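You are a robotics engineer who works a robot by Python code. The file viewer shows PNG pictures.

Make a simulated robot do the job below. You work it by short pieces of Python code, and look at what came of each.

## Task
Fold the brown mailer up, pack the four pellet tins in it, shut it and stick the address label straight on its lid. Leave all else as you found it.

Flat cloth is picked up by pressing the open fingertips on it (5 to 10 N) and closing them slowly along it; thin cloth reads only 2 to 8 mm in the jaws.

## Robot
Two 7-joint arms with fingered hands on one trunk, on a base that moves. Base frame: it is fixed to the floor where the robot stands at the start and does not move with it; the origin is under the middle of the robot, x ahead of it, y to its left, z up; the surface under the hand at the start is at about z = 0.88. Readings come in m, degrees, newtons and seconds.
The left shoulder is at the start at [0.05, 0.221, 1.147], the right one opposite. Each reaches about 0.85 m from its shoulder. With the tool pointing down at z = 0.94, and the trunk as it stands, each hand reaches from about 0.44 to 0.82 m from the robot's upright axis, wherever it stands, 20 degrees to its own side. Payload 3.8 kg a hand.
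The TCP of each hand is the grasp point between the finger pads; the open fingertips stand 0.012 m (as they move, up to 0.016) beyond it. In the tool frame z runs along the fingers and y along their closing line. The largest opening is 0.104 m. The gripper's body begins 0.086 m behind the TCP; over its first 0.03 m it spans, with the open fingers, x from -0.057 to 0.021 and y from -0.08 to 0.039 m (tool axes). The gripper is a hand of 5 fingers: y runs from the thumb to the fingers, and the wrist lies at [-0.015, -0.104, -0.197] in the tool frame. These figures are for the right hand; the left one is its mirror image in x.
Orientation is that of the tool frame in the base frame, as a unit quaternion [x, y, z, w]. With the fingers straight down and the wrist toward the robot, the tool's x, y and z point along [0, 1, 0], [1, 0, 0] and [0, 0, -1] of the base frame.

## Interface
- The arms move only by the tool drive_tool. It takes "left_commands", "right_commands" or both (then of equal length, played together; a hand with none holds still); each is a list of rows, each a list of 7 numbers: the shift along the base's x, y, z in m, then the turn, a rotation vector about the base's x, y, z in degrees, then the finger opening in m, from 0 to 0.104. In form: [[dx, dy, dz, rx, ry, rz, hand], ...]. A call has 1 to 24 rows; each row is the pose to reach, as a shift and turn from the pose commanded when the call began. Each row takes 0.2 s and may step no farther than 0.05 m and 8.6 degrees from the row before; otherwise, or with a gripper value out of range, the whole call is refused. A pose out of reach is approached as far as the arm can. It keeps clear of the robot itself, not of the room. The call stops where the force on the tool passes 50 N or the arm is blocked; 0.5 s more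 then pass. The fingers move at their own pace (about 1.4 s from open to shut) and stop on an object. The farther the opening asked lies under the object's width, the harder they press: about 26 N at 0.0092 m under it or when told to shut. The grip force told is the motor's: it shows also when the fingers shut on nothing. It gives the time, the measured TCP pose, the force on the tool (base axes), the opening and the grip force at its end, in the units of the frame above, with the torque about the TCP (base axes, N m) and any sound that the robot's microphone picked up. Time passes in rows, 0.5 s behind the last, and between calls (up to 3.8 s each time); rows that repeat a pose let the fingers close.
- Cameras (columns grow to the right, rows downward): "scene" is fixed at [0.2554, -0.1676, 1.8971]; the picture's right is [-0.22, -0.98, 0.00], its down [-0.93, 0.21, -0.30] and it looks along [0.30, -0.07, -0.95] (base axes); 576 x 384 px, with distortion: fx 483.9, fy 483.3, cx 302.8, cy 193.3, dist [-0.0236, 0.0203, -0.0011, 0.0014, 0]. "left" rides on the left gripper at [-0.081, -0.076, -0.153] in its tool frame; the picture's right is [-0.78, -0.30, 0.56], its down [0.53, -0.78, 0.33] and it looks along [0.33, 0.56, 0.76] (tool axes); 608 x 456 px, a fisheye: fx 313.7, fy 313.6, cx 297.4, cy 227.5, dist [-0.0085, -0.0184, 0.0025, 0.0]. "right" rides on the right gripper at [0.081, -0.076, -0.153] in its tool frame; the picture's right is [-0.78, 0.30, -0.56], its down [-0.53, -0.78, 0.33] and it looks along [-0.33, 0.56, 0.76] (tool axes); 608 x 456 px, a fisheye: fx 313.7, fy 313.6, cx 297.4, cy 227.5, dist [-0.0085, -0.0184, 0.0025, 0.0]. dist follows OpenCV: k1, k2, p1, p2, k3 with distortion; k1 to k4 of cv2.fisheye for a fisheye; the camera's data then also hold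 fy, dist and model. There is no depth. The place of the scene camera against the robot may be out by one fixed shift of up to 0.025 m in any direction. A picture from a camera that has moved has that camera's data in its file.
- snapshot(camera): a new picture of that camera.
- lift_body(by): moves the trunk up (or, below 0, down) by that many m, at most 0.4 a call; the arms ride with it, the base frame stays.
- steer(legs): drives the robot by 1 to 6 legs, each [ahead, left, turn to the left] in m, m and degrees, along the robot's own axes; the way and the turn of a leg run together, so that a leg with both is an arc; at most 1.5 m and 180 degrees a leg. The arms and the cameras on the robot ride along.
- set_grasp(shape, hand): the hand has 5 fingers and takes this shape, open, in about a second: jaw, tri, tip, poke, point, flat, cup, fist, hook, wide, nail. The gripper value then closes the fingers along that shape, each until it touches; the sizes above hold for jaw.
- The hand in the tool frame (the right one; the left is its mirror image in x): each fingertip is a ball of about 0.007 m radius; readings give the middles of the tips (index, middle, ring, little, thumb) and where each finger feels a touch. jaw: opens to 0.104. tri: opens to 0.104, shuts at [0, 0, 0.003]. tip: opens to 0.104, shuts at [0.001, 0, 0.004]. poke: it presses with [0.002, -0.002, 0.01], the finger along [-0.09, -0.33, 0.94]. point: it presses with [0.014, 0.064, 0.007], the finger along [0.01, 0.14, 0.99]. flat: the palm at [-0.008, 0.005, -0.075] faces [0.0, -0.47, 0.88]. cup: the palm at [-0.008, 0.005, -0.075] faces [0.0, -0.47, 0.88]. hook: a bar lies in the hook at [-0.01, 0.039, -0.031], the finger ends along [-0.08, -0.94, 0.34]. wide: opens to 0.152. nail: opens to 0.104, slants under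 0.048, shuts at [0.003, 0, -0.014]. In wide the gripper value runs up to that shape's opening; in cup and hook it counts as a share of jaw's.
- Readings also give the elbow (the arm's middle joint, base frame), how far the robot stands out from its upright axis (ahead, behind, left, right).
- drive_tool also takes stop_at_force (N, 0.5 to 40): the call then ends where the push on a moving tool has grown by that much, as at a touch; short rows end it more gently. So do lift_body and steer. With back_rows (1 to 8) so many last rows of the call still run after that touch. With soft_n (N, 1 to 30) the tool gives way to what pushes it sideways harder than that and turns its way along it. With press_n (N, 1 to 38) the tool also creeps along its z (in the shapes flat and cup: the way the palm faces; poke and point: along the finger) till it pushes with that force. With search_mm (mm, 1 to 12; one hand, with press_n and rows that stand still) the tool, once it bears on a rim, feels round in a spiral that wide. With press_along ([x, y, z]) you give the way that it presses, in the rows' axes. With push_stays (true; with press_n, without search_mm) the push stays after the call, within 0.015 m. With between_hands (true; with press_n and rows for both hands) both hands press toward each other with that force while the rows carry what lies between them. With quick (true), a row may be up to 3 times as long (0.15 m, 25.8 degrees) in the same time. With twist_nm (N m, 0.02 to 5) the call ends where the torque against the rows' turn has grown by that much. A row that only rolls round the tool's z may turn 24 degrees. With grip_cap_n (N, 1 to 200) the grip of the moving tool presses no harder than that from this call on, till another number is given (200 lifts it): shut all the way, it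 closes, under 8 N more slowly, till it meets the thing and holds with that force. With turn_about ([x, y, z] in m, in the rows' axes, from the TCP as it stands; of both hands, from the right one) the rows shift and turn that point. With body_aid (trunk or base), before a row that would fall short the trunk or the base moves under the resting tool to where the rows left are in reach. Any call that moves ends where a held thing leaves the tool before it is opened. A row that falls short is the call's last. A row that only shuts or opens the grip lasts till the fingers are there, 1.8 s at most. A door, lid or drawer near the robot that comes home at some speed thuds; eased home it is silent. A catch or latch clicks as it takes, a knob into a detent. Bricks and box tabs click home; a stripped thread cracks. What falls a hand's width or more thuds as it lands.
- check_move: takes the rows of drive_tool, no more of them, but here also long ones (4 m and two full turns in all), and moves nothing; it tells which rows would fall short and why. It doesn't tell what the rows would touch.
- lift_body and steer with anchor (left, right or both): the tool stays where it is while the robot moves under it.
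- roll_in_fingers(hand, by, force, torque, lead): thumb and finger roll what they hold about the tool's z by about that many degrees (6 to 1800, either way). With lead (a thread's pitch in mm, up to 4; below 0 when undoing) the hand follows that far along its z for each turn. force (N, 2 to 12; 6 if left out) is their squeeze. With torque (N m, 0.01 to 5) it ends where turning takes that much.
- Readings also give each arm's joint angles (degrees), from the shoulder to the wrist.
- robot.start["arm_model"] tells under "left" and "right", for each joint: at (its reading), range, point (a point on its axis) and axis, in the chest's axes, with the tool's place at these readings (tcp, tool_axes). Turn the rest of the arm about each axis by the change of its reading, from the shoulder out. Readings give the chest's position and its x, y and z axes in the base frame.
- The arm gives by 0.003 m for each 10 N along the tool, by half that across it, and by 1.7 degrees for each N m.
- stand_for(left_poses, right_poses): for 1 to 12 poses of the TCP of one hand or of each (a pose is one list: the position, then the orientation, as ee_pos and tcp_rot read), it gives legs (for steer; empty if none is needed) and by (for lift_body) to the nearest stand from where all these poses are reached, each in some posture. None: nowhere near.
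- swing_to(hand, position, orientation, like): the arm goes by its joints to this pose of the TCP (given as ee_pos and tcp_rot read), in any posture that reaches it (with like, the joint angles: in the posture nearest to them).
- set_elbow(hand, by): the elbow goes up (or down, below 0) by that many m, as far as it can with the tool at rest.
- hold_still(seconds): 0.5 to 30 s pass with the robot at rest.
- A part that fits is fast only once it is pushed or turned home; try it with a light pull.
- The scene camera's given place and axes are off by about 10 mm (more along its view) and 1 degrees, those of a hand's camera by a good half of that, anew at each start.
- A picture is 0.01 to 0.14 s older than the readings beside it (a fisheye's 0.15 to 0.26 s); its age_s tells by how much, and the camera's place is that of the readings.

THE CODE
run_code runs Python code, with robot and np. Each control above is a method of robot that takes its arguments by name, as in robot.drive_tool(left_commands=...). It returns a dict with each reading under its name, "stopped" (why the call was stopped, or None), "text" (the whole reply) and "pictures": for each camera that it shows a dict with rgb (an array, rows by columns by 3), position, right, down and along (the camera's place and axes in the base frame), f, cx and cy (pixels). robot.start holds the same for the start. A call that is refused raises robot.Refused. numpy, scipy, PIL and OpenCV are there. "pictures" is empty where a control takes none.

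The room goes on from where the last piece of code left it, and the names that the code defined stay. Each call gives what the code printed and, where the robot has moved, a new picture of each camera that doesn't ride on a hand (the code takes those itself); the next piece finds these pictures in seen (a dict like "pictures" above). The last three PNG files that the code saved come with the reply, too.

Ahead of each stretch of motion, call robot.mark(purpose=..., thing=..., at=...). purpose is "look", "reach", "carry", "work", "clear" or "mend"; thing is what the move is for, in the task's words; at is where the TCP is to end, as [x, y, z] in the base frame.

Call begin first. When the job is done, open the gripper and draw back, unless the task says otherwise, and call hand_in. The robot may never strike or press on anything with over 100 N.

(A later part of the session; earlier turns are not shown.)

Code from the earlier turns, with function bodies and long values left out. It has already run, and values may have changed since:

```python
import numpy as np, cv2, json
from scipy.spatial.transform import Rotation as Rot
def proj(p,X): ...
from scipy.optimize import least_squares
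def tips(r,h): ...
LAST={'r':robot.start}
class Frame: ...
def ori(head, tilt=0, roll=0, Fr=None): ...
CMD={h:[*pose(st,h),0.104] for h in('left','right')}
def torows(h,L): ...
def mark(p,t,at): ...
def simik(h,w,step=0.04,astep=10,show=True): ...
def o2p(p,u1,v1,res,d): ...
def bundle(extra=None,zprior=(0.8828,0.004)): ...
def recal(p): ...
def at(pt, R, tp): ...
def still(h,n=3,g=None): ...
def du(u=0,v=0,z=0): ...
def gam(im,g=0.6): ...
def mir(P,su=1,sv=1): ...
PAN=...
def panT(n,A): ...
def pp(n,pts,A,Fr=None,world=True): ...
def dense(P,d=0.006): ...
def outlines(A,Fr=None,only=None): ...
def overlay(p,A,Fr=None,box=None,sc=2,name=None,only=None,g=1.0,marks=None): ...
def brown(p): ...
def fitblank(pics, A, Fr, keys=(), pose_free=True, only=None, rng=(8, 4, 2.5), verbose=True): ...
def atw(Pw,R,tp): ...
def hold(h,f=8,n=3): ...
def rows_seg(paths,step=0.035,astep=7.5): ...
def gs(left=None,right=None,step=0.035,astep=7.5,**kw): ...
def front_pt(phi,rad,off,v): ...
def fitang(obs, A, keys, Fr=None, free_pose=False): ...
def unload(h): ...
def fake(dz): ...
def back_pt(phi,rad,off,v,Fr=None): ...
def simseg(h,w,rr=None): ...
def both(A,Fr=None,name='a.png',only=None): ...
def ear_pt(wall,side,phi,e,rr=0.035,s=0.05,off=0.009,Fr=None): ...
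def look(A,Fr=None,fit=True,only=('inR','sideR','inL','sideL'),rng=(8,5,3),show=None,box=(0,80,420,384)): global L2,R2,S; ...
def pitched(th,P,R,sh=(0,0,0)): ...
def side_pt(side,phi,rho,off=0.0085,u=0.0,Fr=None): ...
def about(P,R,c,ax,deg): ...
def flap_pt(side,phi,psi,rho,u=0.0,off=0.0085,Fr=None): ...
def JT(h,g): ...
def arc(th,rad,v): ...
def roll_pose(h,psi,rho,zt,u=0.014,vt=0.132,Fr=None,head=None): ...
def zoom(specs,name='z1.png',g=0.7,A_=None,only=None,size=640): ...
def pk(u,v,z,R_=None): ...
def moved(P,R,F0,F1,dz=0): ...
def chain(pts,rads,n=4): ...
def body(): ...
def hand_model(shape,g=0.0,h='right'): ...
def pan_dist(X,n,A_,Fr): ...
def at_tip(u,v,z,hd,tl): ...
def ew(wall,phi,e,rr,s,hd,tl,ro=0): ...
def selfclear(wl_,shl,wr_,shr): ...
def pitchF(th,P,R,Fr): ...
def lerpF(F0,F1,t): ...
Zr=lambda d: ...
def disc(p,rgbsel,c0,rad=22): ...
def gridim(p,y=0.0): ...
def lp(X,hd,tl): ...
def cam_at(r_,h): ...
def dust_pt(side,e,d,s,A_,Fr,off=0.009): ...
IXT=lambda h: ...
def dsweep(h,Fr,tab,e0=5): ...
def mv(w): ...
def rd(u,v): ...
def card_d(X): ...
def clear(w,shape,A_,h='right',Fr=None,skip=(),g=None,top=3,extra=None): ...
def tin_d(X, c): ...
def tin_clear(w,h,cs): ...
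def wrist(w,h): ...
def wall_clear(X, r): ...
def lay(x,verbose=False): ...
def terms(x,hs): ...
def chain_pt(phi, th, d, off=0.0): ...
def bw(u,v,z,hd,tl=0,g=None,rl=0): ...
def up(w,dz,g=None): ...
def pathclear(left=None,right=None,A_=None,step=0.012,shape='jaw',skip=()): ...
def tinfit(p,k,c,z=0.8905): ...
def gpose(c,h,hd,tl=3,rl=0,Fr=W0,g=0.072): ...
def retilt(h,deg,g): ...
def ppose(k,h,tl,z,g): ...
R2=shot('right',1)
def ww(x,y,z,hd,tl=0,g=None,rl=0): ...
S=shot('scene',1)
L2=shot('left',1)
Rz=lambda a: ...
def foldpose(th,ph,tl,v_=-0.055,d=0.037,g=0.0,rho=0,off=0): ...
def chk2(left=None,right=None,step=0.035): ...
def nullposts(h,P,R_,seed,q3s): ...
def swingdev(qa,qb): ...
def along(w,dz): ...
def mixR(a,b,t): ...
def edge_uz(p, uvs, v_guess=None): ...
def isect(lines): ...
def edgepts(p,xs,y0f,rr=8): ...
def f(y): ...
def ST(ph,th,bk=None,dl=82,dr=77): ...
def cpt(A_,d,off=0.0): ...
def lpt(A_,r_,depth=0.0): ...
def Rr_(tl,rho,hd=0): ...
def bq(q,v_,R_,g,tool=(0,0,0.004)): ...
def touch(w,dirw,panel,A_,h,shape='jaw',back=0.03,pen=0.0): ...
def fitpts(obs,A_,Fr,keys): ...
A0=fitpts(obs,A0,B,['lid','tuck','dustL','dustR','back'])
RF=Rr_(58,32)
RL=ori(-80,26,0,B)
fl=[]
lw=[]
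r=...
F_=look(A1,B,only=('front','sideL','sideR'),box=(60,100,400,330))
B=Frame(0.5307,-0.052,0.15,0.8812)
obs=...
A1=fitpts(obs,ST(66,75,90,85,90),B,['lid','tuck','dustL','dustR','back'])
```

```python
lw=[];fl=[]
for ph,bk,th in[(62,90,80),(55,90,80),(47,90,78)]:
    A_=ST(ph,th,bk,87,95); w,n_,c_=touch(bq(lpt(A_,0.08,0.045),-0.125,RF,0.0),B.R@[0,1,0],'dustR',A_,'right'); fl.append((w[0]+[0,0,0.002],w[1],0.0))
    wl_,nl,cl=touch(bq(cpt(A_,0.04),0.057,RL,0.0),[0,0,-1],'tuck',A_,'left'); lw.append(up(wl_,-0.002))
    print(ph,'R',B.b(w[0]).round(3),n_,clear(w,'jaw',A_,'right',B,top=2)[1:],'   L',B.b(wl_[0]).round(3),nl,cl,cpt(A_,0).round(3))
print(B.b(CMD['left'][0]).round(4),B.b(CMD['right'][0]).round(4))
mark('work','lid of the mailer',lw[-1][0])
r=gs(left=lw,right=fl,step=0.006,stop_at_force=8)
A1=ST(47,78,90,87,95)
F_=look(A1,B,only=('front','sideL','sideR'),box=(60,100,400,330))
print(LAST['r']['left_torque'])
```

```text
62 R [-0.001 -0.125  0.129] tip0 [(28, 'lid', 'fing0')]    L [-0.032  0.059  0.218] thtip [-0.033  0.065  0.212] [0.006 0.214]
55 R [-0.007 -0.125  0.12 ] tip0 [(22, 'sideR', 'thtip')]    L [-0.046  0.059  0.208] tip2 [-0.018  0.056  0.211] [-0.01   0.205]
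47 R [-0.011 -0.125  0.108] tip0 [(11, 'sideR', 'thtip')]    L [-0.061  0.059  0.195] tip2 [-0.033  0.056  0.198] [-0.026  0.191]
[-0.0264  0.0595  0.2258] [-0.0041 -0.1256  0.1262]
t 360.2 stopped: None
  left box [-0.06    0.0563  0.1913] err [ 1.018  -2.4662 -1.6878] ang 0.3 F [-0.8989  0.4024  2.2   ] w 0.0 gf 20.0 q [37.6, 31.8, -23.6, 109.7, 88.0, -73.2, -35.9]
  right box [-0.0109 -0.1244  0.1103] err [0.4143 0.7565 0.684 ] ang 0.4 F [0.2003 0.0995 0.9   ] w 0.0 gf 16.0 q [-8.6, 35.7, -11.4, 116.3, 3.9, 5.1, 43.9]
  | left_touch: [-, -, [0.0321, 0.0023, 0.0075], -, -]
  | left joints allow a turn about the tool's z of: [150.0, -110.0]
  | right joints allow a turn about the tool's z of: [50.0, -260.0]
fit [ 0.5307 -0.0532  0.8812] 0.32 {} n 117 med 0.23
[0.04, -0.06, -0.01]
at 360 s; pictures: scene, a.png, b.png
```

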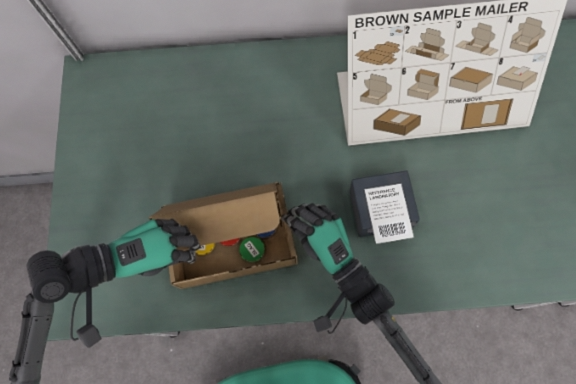

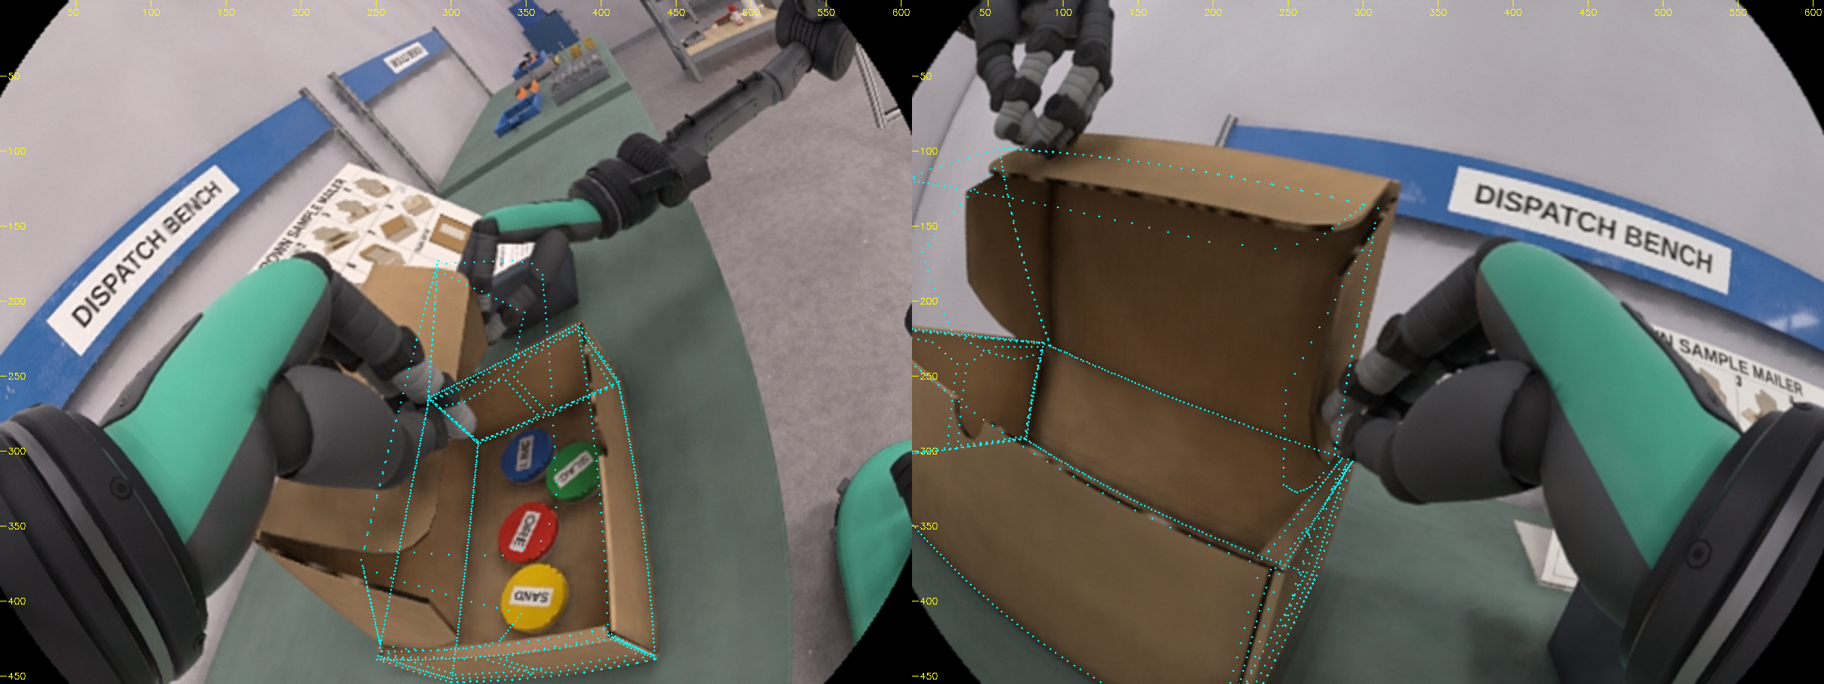

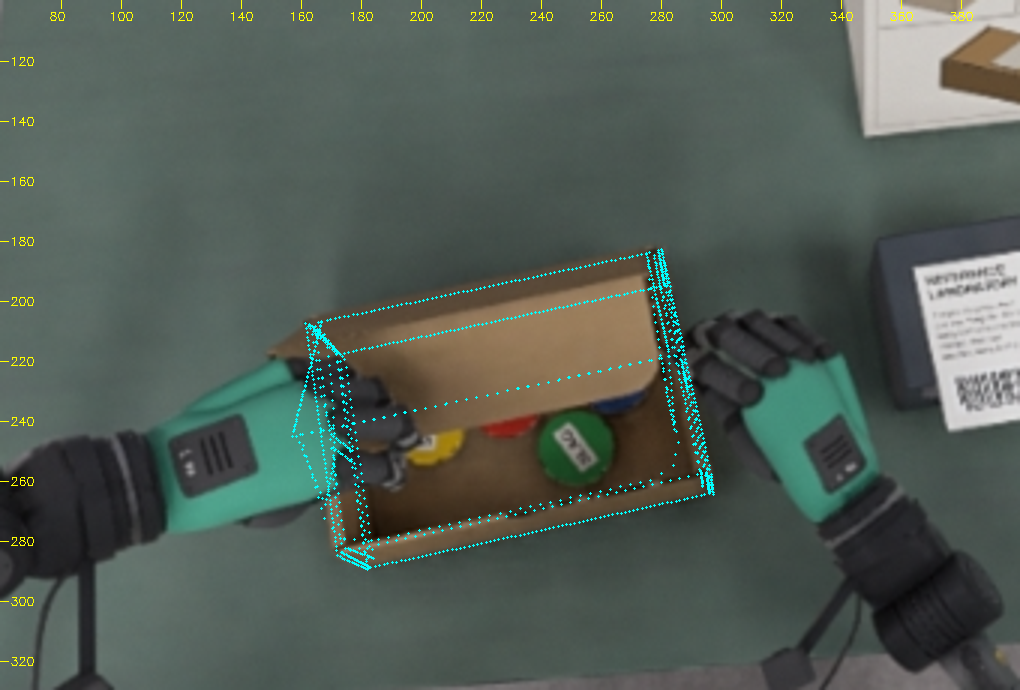

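```python
obs=[(S,'tuck',(0.3125,-0.1075),(273.7,190.8)),(S,'tuck',(0.386,-0.086),(268,230)),(S,'dustL',(0.304,0.1125),(149.5,218)),(L2,'tuck',(0.3125,0.1075),(170,357)),(L2,'dustL',(0.281,0.181),(287,398)),(L2,'dustL',(0.2265,0.181),(304,425)),
(R2,'dustL',(0.281,0.181),(36.5,126.5)),(R2,'dustL',(0.2265,0.181),(37,188)),(R2,'tuck',(0.38,0.101),(52,111)),(R2,'tuck',(0.3125,-0.1075),(318,119)),(R2,'dustR',(0.281,-0.181),(285,182))]
A1=fitpts(obs,ST(65,100,90,86,90),B,['lid','tuck','dustL','dustR','back']); both(A1,B)
zoom([(R2,B.w(np.array([0.045,-0.118,0.09])),22),(L2,B.w(np.array([0.04,0.118,0.082])),18),(R2,B.w(np.array([0.05,0.118,0.082])),12)],'c.png')
for n in('dustL','dustR'):
    X=pp(n,PAN[n][3],A1,B,world=False); print(n,X.round(4).tolist())
print(B.b(tips(LAST['r'],'right')).round(4),B.b(tips(LAST['r'],'left')).round(4),cpt(A1,0),cpt(A1,0.0735))
```

```text
{'lid': 23.7, 'tuck': 105.5, 'dustL': 85.9, 'dustR': 92.5, 'back': 90.6} phi 65.6 [ 0.1  2.2  1.9  2.7  0.2  0.3 -1.3 -2.2 -4.5  0.1 -0.6 -3.6 -0.4 -0.2
 -0.5 -1.9 -3.5  0.4 -1.5  1.1 -0.2  0.8]
dustL [[0.0777, 0.1125, 0.0799], [0.0602, 0.1137, 0.0763], [0.0415, 0.1149, 0.0789], [0.0134, 0.1163, 0.0925], [-0.0124, 0.1173, 0.1132], [-0.0349, 0.1173, 0.1628], [0.0179, 0.1125, 0.212]]
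dustR [[0.0777, -0.1125, 0.0799], [0.0601, -0.1117, 0.0763], [0.0414, -0.111, 0.0788], [0.0133, -0.1101, 0.0925], [-0.0125, -0.1095, 0.1132], [-0.035, -0.1095, 0.1628], [0.0179, -0.1125, 0.212]]
[[-0.0076 -0.1187  0.114 ]
 [-0.003  -0.1309  0.1079]
 [ 0.0023 -0.1466  0.1047]
 [ 0.0032 -0.1669  0.109 ]
 [-0.0102 -0.124   0.1071]] [[-0.0648  0.0562  0.1887]
 [-0.0473  0.0504  0.1901]
 [-0.0316  0.0582  0.1933]
 [-0.0176  0.0643  0.2049]
 [-0.0566  0.0547  0.1923]] [0.0144 0.2187] [-0.0421  0.1716]
at 360 s; pictures: a.png, c.png
```

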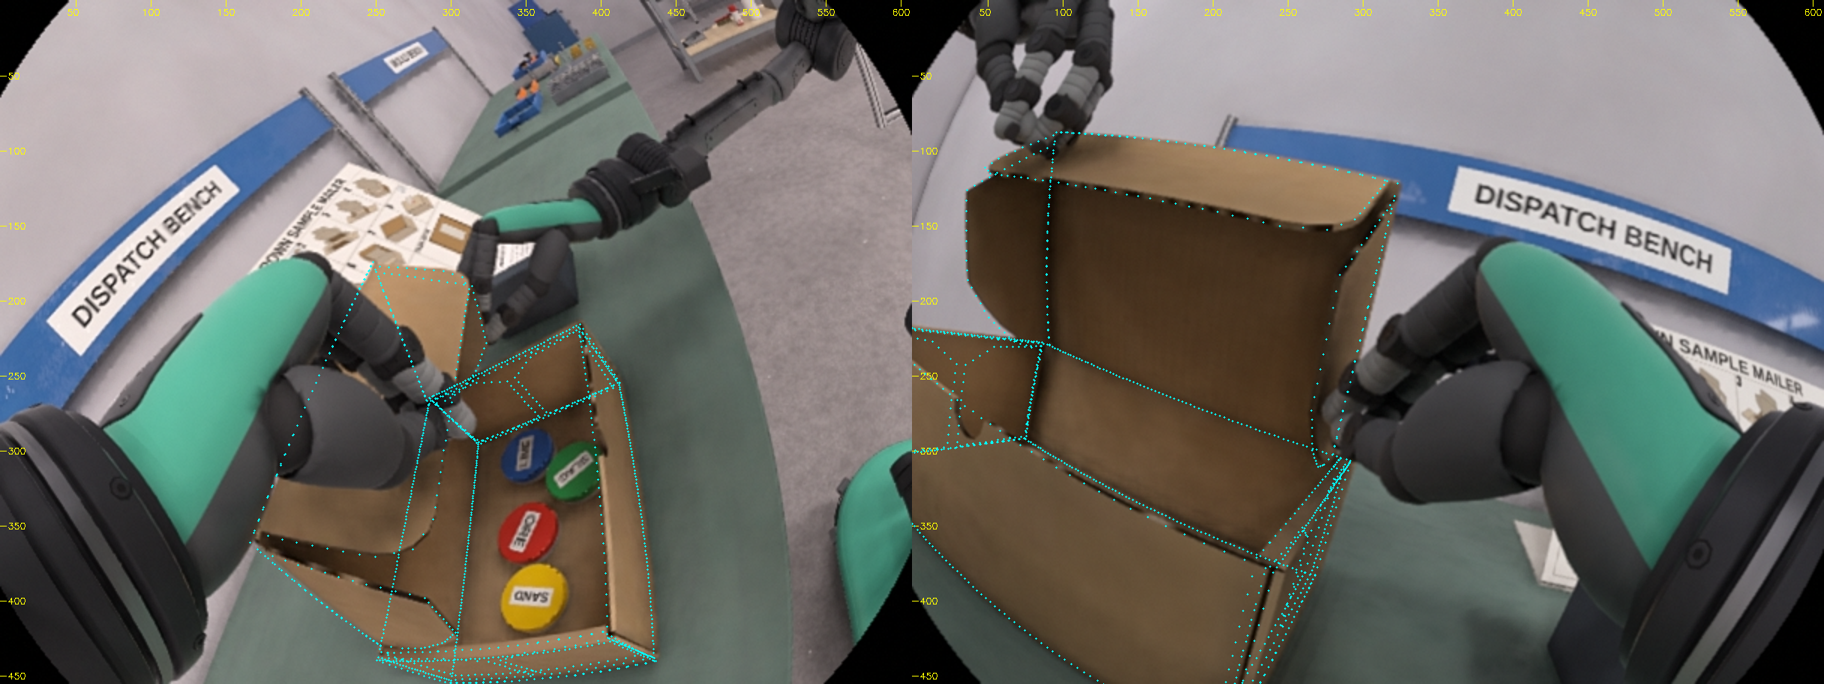

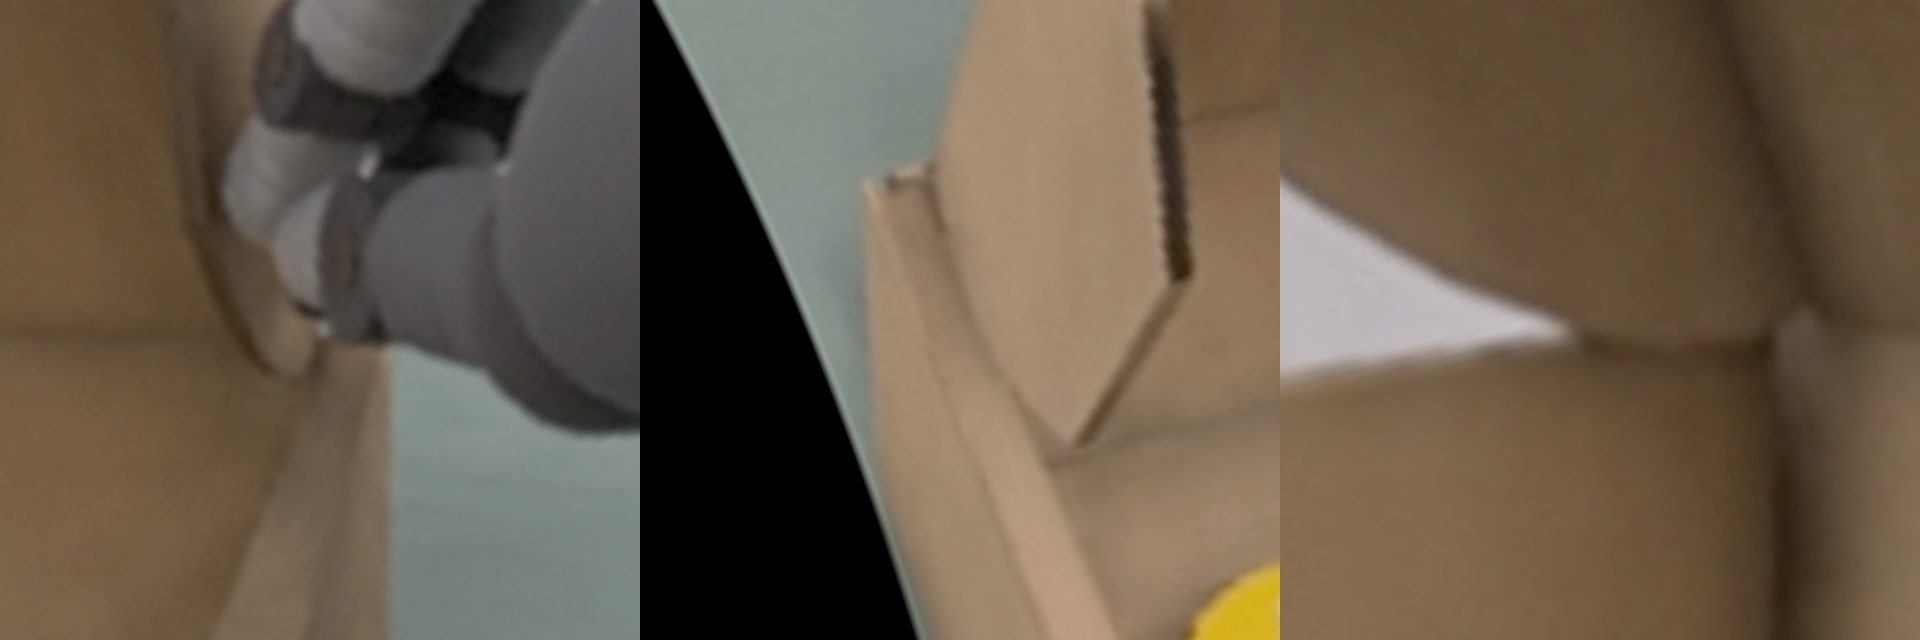

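```python
def Lrot(tl,roll): # heading -90; roll>0: the hand's top leans to the back
    return B.R@Rot.from_euler('y',roll,degrees=True).as_matrix()@B.R.T@ori(-90,tl,0,B)
GL=0.055
oL,nL=hand_model('jaw',GL,'left'); MID=oL[list(nL).index('tip1'),:3]; THB=oL[list(nL).index('thtip'),:3]; print(MID,THB)
def Lcombo(A_,roll,d=0.008,tl=55,e=97,pen=0.0):
    R_=Lrot(tl,roll); w=bq(cpt(A_,d,0.012),0.08,R_,GL,MID)
    for _ in range(2):
        w,n_,c_=touch((w[0]+[0,0.02,0],R_,GL),B.R@[0,-1,0],'dustL',dict(A_,dustL=e),'left',back=0.0)
        a=np.radians(180-A_['back']-A_['lid']-A_['tuck']); nn=B.R@np.array([np.sin(a),0,np.cos(a)])
        w,n2,c2=touch(w,-nn,'tuck',A_,'left',back=0.015)
    return (w[0]-nn*pen,R_,GL),(n_,c_,n2,c2)
SEQ=[(82,90,65,12),(74,90,68,4),(65,90,71,-5),(56,90,72,-12),(47,90,72,-19),(38,90,72,-25)]
lw=[]
for ph,bk,th,ro in SEQ:
    A_=ST(ph,th,bk,97,95); w,info=Lcombo(A_,ro); lw.append(w)
    print(ph,B.b(w[0]).round(3),info,clear(w,'jaw',A_,'left',B,top=5)[2:],cpt(A_,0).round(3))
A0=ST(82,64,89,83,94)
ap=[bw(-0.056,0.06,0.225,-80,26,0.0),bw(-0.045,0.09,0.262,-83,30,0.01),(B.w(np.array([-0.005,0.13,0.27])),Lrot(40,5),0.04),(lw[0][0]+B.R@[-0.005,0.04,0.028],Lrot(52,11),GL),(lw[0][0]+B.R@[0,0.024,0.014],lw[0][1],GL)]
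for w in ap: print(B.b(w[0]).round(3),clear(w,'jaw',A0,'left',B,top=3))
print(chk2(left=ap+lw)); simseg('left',ap+lw)
```

```text
[0.011  0.0345 0.004 ] [-0.     -0.0355  0.003 ]
82 [0.037 0.1   0.221] ('thtip', array([0.031, 0.117, 0.191]), 'tip0', array([0.037, 0.077, 0.248])) [(5, 'lid', 'tip1'), (102, 'topL', 'thtip'), (103, 'inL', 'thtip')] [0.057 0.231]
74 [0.017 0.1   0.212] ('thtip', array([0.015, 0.117, 0.181]), 'tip0', array([0.013, 0.077, 0.239])) [(4, 'lid', 'tip1'), (93, 'topL', 'thtip'), (94, 'inL', 'thtip')] [0.036 0.227]
65 [-0.004  0.1    0.2  ] ('thtip', array([-0.001,  0.117,  0.17 ]), 'tip1', array([0.005, 0.076, 0.227])) [(4, 'lid', 'tip1'), (81, 'topL', 'thtip'), (82, 'inL', 'thtip')] [0.014 0.218]
56 [-0.023  0.099  0.186] ('thtip', array([-0.017,  0.117,  0.156]), 'tip1', array([-0.018,  0.076,  0.213])) [(4, 'lid', 'tip1'), (67, 'topL', 'thtip'), (68, 'inL', 'thtip')] [-0.007  0.206]
47 [-0.04   0.099  0.169] ('thtip', array([-0.03 ,  0.117,  0.139]), 'tip1', array([-0.038,  0.076,  0.197])) [(4, 'lid', 'tip2'), (51, 'topL', 'thtip'), (52, 'inL', 'thtip')] [-0.026  0.191]
38 [-0.054  0.099  0.149] ('thtip', array([-0.041,  0.116,  0.121]), 'tip1', array([-0.055,  0.075,  0.177])) [(4, 'lid', 'tip2'), (33, 'topL', 'thtip'), (34, 'inL', 'thtip')] [-0.043  0.173]
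[-0.056  0.06   0.225] [(-7, 'tuck', 'tip3'), (66, 'dustL', 'tip3'), (66, 'lid', 'tip3')]
[-0.045  0.09   0.262] [(6, 'tuck', 'tip2'), (70, 'dustL', 'thtip'), (71, 'lid', 'tip3')]
[-0.005  0.13   0.27 ] [(24, 'tuck', 'tip1'), (53, 'dustL', 'thtip'), (56, 'lid', 'tip2')]
[0.032 0.14  0.249] [(24, 'tuck', 'tip0'), (31, 'lid', 'tip2'), (35, 'dustL', 'thtip')]
[0.037 0.124 0.235] [(12, 'tuck', 'tip0'), (16, 'dustL', 'thtip'), (18, 'lid', 'tip1')]
every row is in reach
[-0.056  0.06   0.225] [ 42.  31. -23. 109.  89. -76. -33.] 0.0000 0.0 elb [0.231 0.338 1.052] ws 0.409
[-0.045  0.09   0.262] [ 45.  32. -18. 104.  97. -80. -38.] 0.0000 0.0 elb [0.24  0.34  1.063] ws 0.430
[-0.005  0.13   0.27 ] [ 50.  27. -14.  82. 108. -89. -50.] 0.0000 0.0 elb [0.261 0.321 1.074] ws 0.506
[0.032 0.14  0.249] [ 51.  22. -10.  67. 113. -90. -57.] 0.0000 0.0 elb [0.269 0.299 1.069] ws 0.551
[0.037 0.124 0.235] [ 49.  20. -10.  65. 114. -88. -59.] 0.0000 0.0 elb [0.268 0.288 1.061] ws 0.555
[0.037 0.1   0.221] [ 48.  18. -12.  65. 112. -86. -61.] 0.0000 0.0 elb [0.266 0.277 1.053] ws 0.554
[0.017 0.1   0.212] [ 42.  18. -10.  74. 112. -85. -66.] 0.0000 0.0 elb [0.246 0.283 1.034] ws 0.532
[-0.004  0.1    0.2  ] [ 36.  19.  -8.  81. 112. -84. -74.] 0.0000 0.0 elb [0.224 0.287 1.016] ws 0.510
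[-0.023  0.099  0.186] [ 30.  19.  -6.  87. 112. -84. -80.] 0.0000 0.0 elb [0.201 0.289 1.001] ws 0.492
[-0.04   0.099  0.169] [ 25.  19.  -5.  91. 111. -84. -88.] 0.0000 0.0 elb [0.18  0.289 0.988] ws 0.477
[-0.054  0.099  0.149] [ 21.  19.  -4.  94. 111. -85. -96.] 0.0000 0.0 elb [0.16  0.288 0.978] ws 0.468
at 360 s; pictures: scene
```

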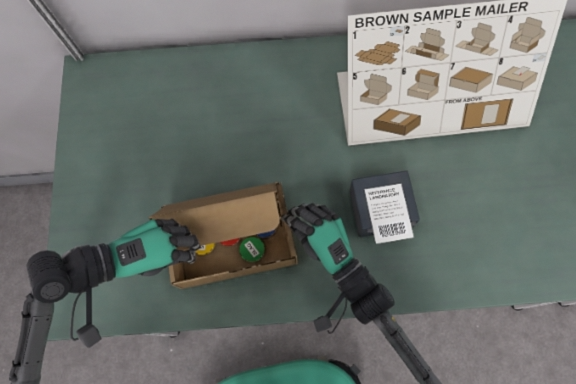

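```python
def Rflap(ph,e=95,al=0.08,dp=0.045):
    A_=ST(ph,70,90,90,e); w,n_,c_=touch(bq(lpt(A_,al,dp),-0.125,RF,0.0),B.R@[0,1,0],'dustR',A_,'right'); return (w[0]+[0,0,0.001],w[1],0.0)
rf=[Rflap(72),Rflap(80),Rflap(80),Rflap(80),Rflap(80)]
mark('mend','left dust flap caught on the side wall',ap[-1][0])
r=gs(left=ap,right=rf,step=[0.009,0.018,0.025,0.025,0.012])
F_=look(A0,B,only=('front','sideL','sideR'),box=(60,100,400,330))
```

```text
t 363.7 stopped: None
  left box [0.0385 0.1214 0.2317] err [ 1.5138 -2.1613 -3.0428] ang 0.6 F [-0.8016 -0.5979 -0.2   ] w 0.054 gf 0.1 q [49.7, 19.8, -11.2, 63.8, 114.1, -87.9, -59.7]
  right box [ 0.019  -0.1248  0.1523] err [1.0519 0.3799 0.532 ] ang 0.4 F [-1.      0.0026 -0.7   ] w 0.0 gf 15.8 q [-0.1, 38.9, -13.5, 116.8, 6.7, -1.3, 46.5]
  | left joints allow a turn about the tool's z of: [40.0, -210.0]
  | right joints allow a turn about the tool's z of: [50.0, -270.0]
fit [ 0.5312 -0.0507  0.8812] 0.13 {} n 109 med 0.16
at 364 s; pictures: scene, a.png, b.png
```

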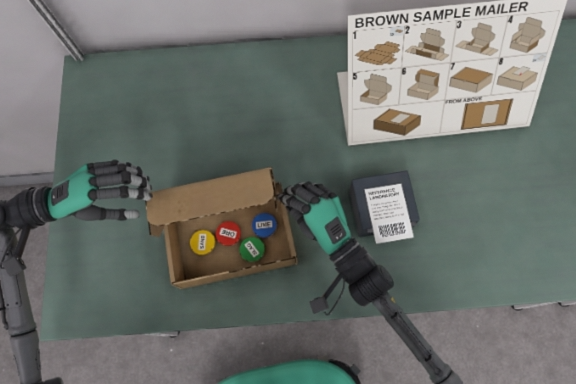

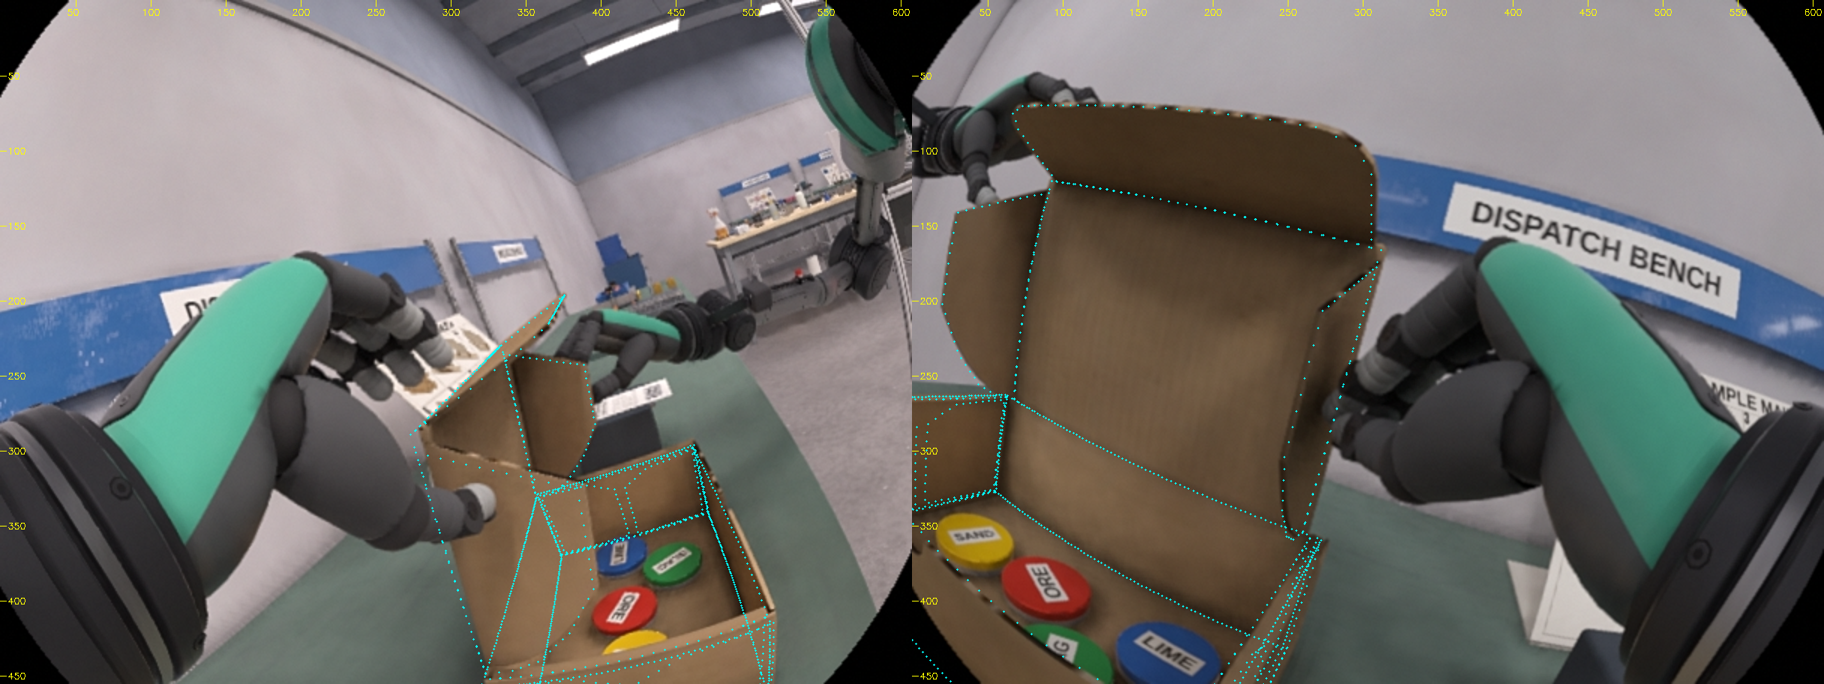

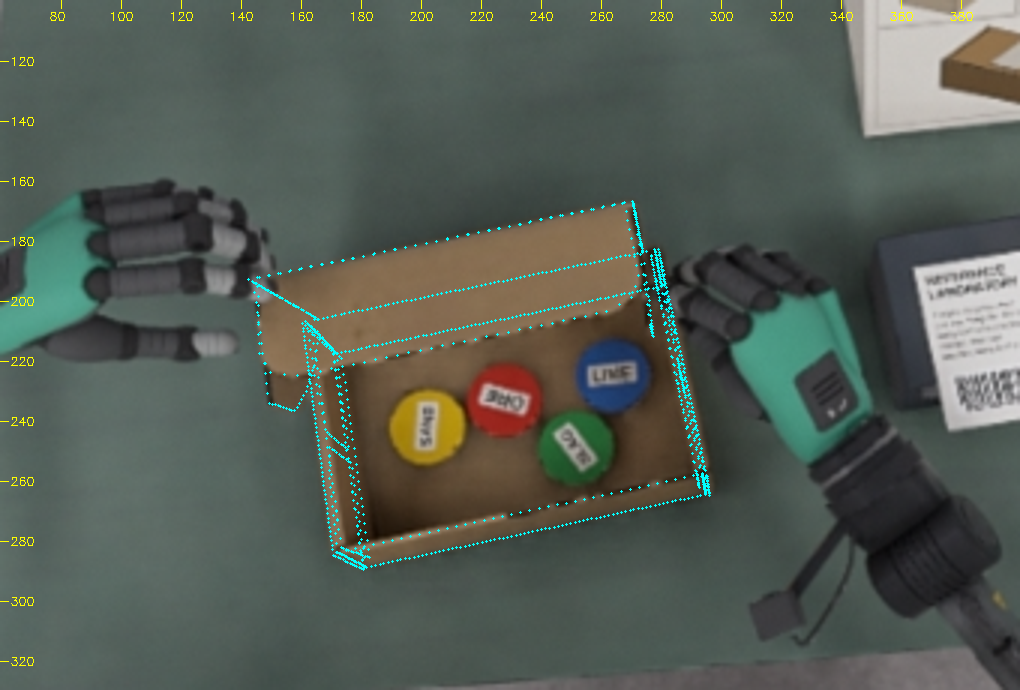

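```python
cor=B.R@np.array([-0.001,0.0015,0.0015])
lw=[]
for (ph,bk,th,ro),pen in zip(SEQ,[0,0.001,0.002,0.002,0.002,0.002]):
    w,info=Lcombo(ST(ph,th,bk,97,95),ro,pen=pen); lw.append((w[0]+cor,w[1],GL))
rf=[Rflap(80),Rflap(74),Rflap(65),Rflap(56),Rflap(47,al=0.085,dp=0.043),Rflap(38,al=0.098,dp=0.04)]
mark('work','lid and dust flaps of the mailer',lw[-1][0])
r=gs(left=[up(lw[0],0.003)],step=0.009)
if not r['stopped']: r=gs(left=lw[1:4],right=rf[1:4],step=0.007,stop_at_force=10)
A1=ST(56,72,90,97,95)
F_=look(A1,B,only=('front','sideL','sideR'),box=(60,100,400,330)); print(LAST['r']['left_torque'])
```

```text
t 364.7 stopped: None
  left box [0.0381 0.1003 0.2232] err [ 2.0549 -0.7588 -2.0428] ang 0.5 F [-0.1963  1.4005 -0.4   ] w 0.0543 gf 0.0 q [48.6, 17.9, -12.2, 64.9, 112.8, -85.9, -60.1]
  right box [ 0.019  -0.1247  0.1523] err [1.0519 0.4799 0.532 ] ang 0.4 F [ 0.3979 -0.801   0.2   ] w 0.0 gf 16.1 q [-0.1, 38.9, -13.5, 116.8, 6.7, -1.3, 46.5]
  | left_touch: [-, -, -, -, [0.0005, -0.0308, 0.0088]]
  | left joints allow a turn about the tool's z of: [40.0, -210.0]
t 368.1 stopped: None
  left box [-0.0218  0.0993  0.183 ] err [ 1.7099 -1.3029 -2.3853] ang 0.3 F [0.0039 1.5    2.9   ] w 0.0546 gf 0.1 q [30.8, 20.3, -7.5, 86.1, 112.8, -83.8, -80.8]
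  right box [-0.0047 -0.1241  0.1241] err [1.1857 1.0423 2.1431] ang 0.4 F [-0.5021 -0.7987 -0.2   ] w 0.0 gf 15.9 q [-7.0, 36.6, -11.6, 117.1, 4.9, 3.2, 44.3]
  | left_touch: [[-0.0061, 0.0298, 0.0076], [0.0117, 0.0302, 0.0067], -, -, [0.0014, -0.0316, 0.0086]]
  | left joints allow a turn about the tool's z of: [110.0, -220.0]
  | right joints allow a turn about the tool's z of: [50.0, -260.0]
fit [ 0.5309 -0.0523  0.8812] 0.24 {} n 107 med 0.23
[-0.05, 0.0, 0.0]
at 368 s; pictures: scene, a.png, b.png
```

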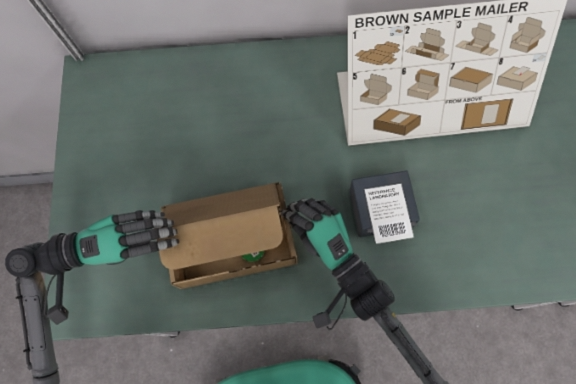

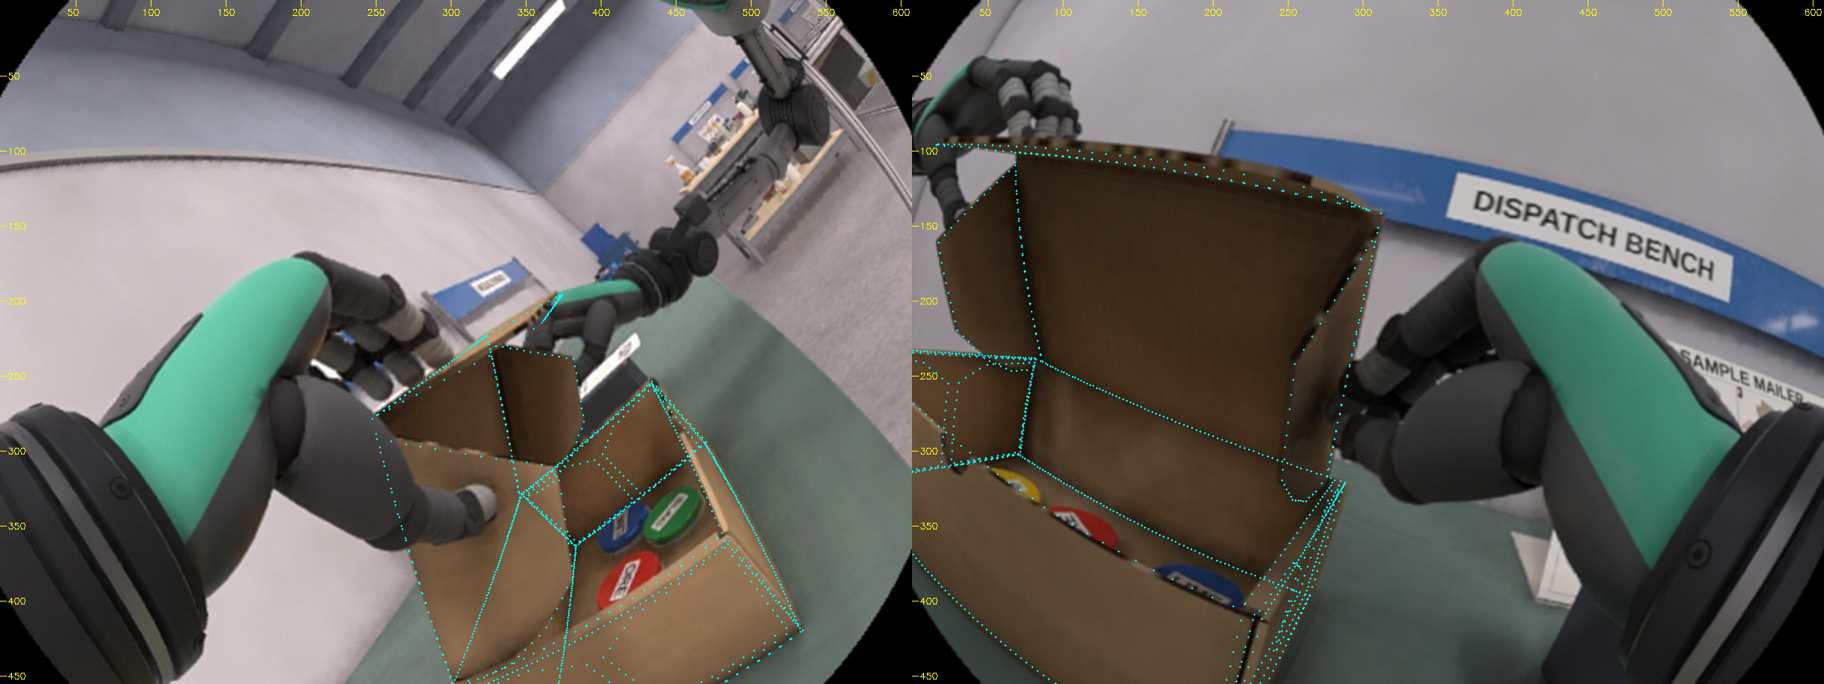

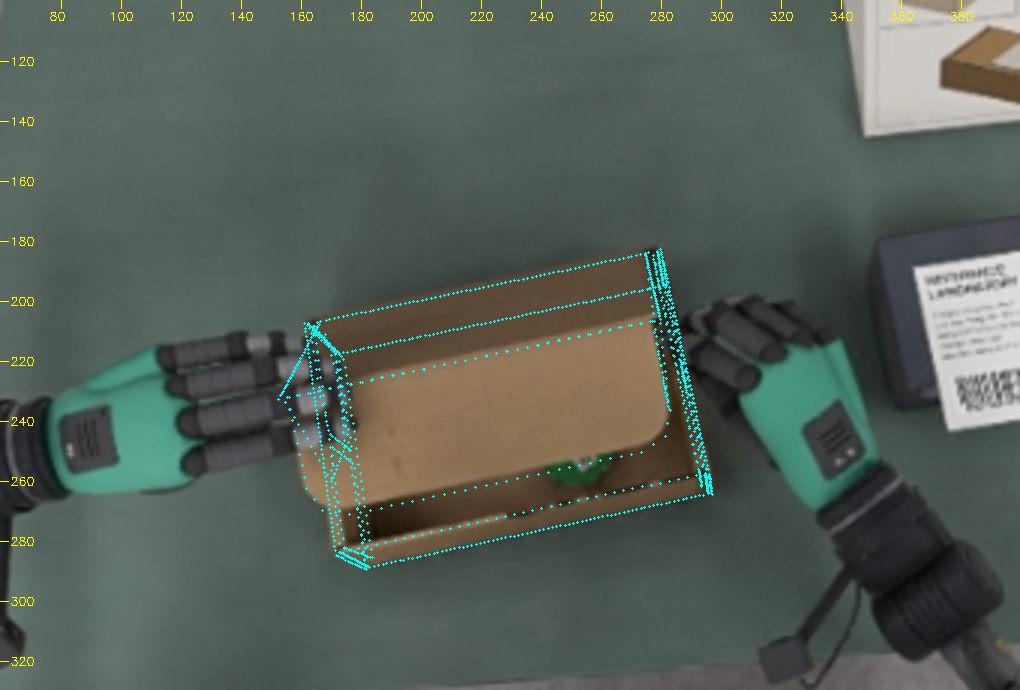

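```python
lw2=[]
for ph,bk,th,ro in[(47,90,70,-18),(41,90,70,-23),(35,90,70,-28)]:
    A_=ST(ph,th,bk,96,95); w,info=Lcombo(A_,ro,pen=0.0015,e=96); lw2.append((w[0]+cor,w[1],GL)); print(info,clear(w,'jaw',A_,'left',B,top=5)[3:])
rf2=[Rflap(47,al=0.087,dp=0.042),Rflap(41,al=0.097,dp=0.038),Rflap(35,al=0.107,dp=0.034)]
print(clear(rf2[-1],'jaw',ST(35,70,90,96,95),'right',B,top=4)); print(chk2(left=lw2,right=rf2))
mark('work','lid and dust flaps of the mailer',lw2[-1][0])
r=gs(left=lw2,right=rf2,step=0.007,stop_at_force=8)
A1=ST(35,70,90,96,95)
F_=look(A1,B,only=('front','sideL','sideR'),box=(60,100,400,330)); print(LAST['r']['left_torque'])
```

```text
('thtip', array([-0.03 ,  0.117,  0.14 ]), 'tip1', array([-0.038,  0.076,  0.197])) [(50, 'topL', 'thtip'), (51, 'inL', 'thtip')]
('thtip', array([-0.037,  0.117,  0.128]), 'tip1', array([-0.049,  0.076,  0.184])) [(38, 'topL', 'thtip'), (39, 'inL', 'thtip')]
('thtip', array([-0.043,  0.117,  0.115]), 'tip1', array([-0.06 ,  0.076,  0.17 ])) [(25, 'topL', 'thtip'), (26, 'inL', 'thtip')]
[(0, 'dustR', 'tip0'), (9, 'lid', 'fing0'), (17, 'topR', 'thtip'), (18, 'sideR', 'thtip')]
every row is in reach
t 371.3 stopped: None
  left box [-0.0573  0.1001  0.1406] err [ 0.0692 -1.0142 -1.8005] ang 0.7 F [-2.3984  0.6063  2.4   ] w 0.055 gf 0.0 q [20.0, 19.9, -4.5, 93.4, 111.3, -85.1, -99.5]
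  right box [-0.0303 -0.1253  0.1158] err [0.6917 0.808  1.4809] ang 0.4 F [-1.2016 -0.5969  1.    ] w 0.0 gf 16.1 q [-13.3, 35.9, -8.9, 120.3, 4.3, 5.0, 43.0]
  | left_touch: [-, [0.0135, 0.0323, 0.01], -, -, -]
  | left joints allow a turn about the tool's z of: [100.0, -180.0]
  | right joints allow a turn about the tool's z of: [50.0, -250.0]
fit [ 0.5249 -0.0529  0.8812] 0.52 {} n 110 med 0.42
[-0.1, -0.03, -0.02]
at 371 s; pictures: scene, a.png, b.png
```

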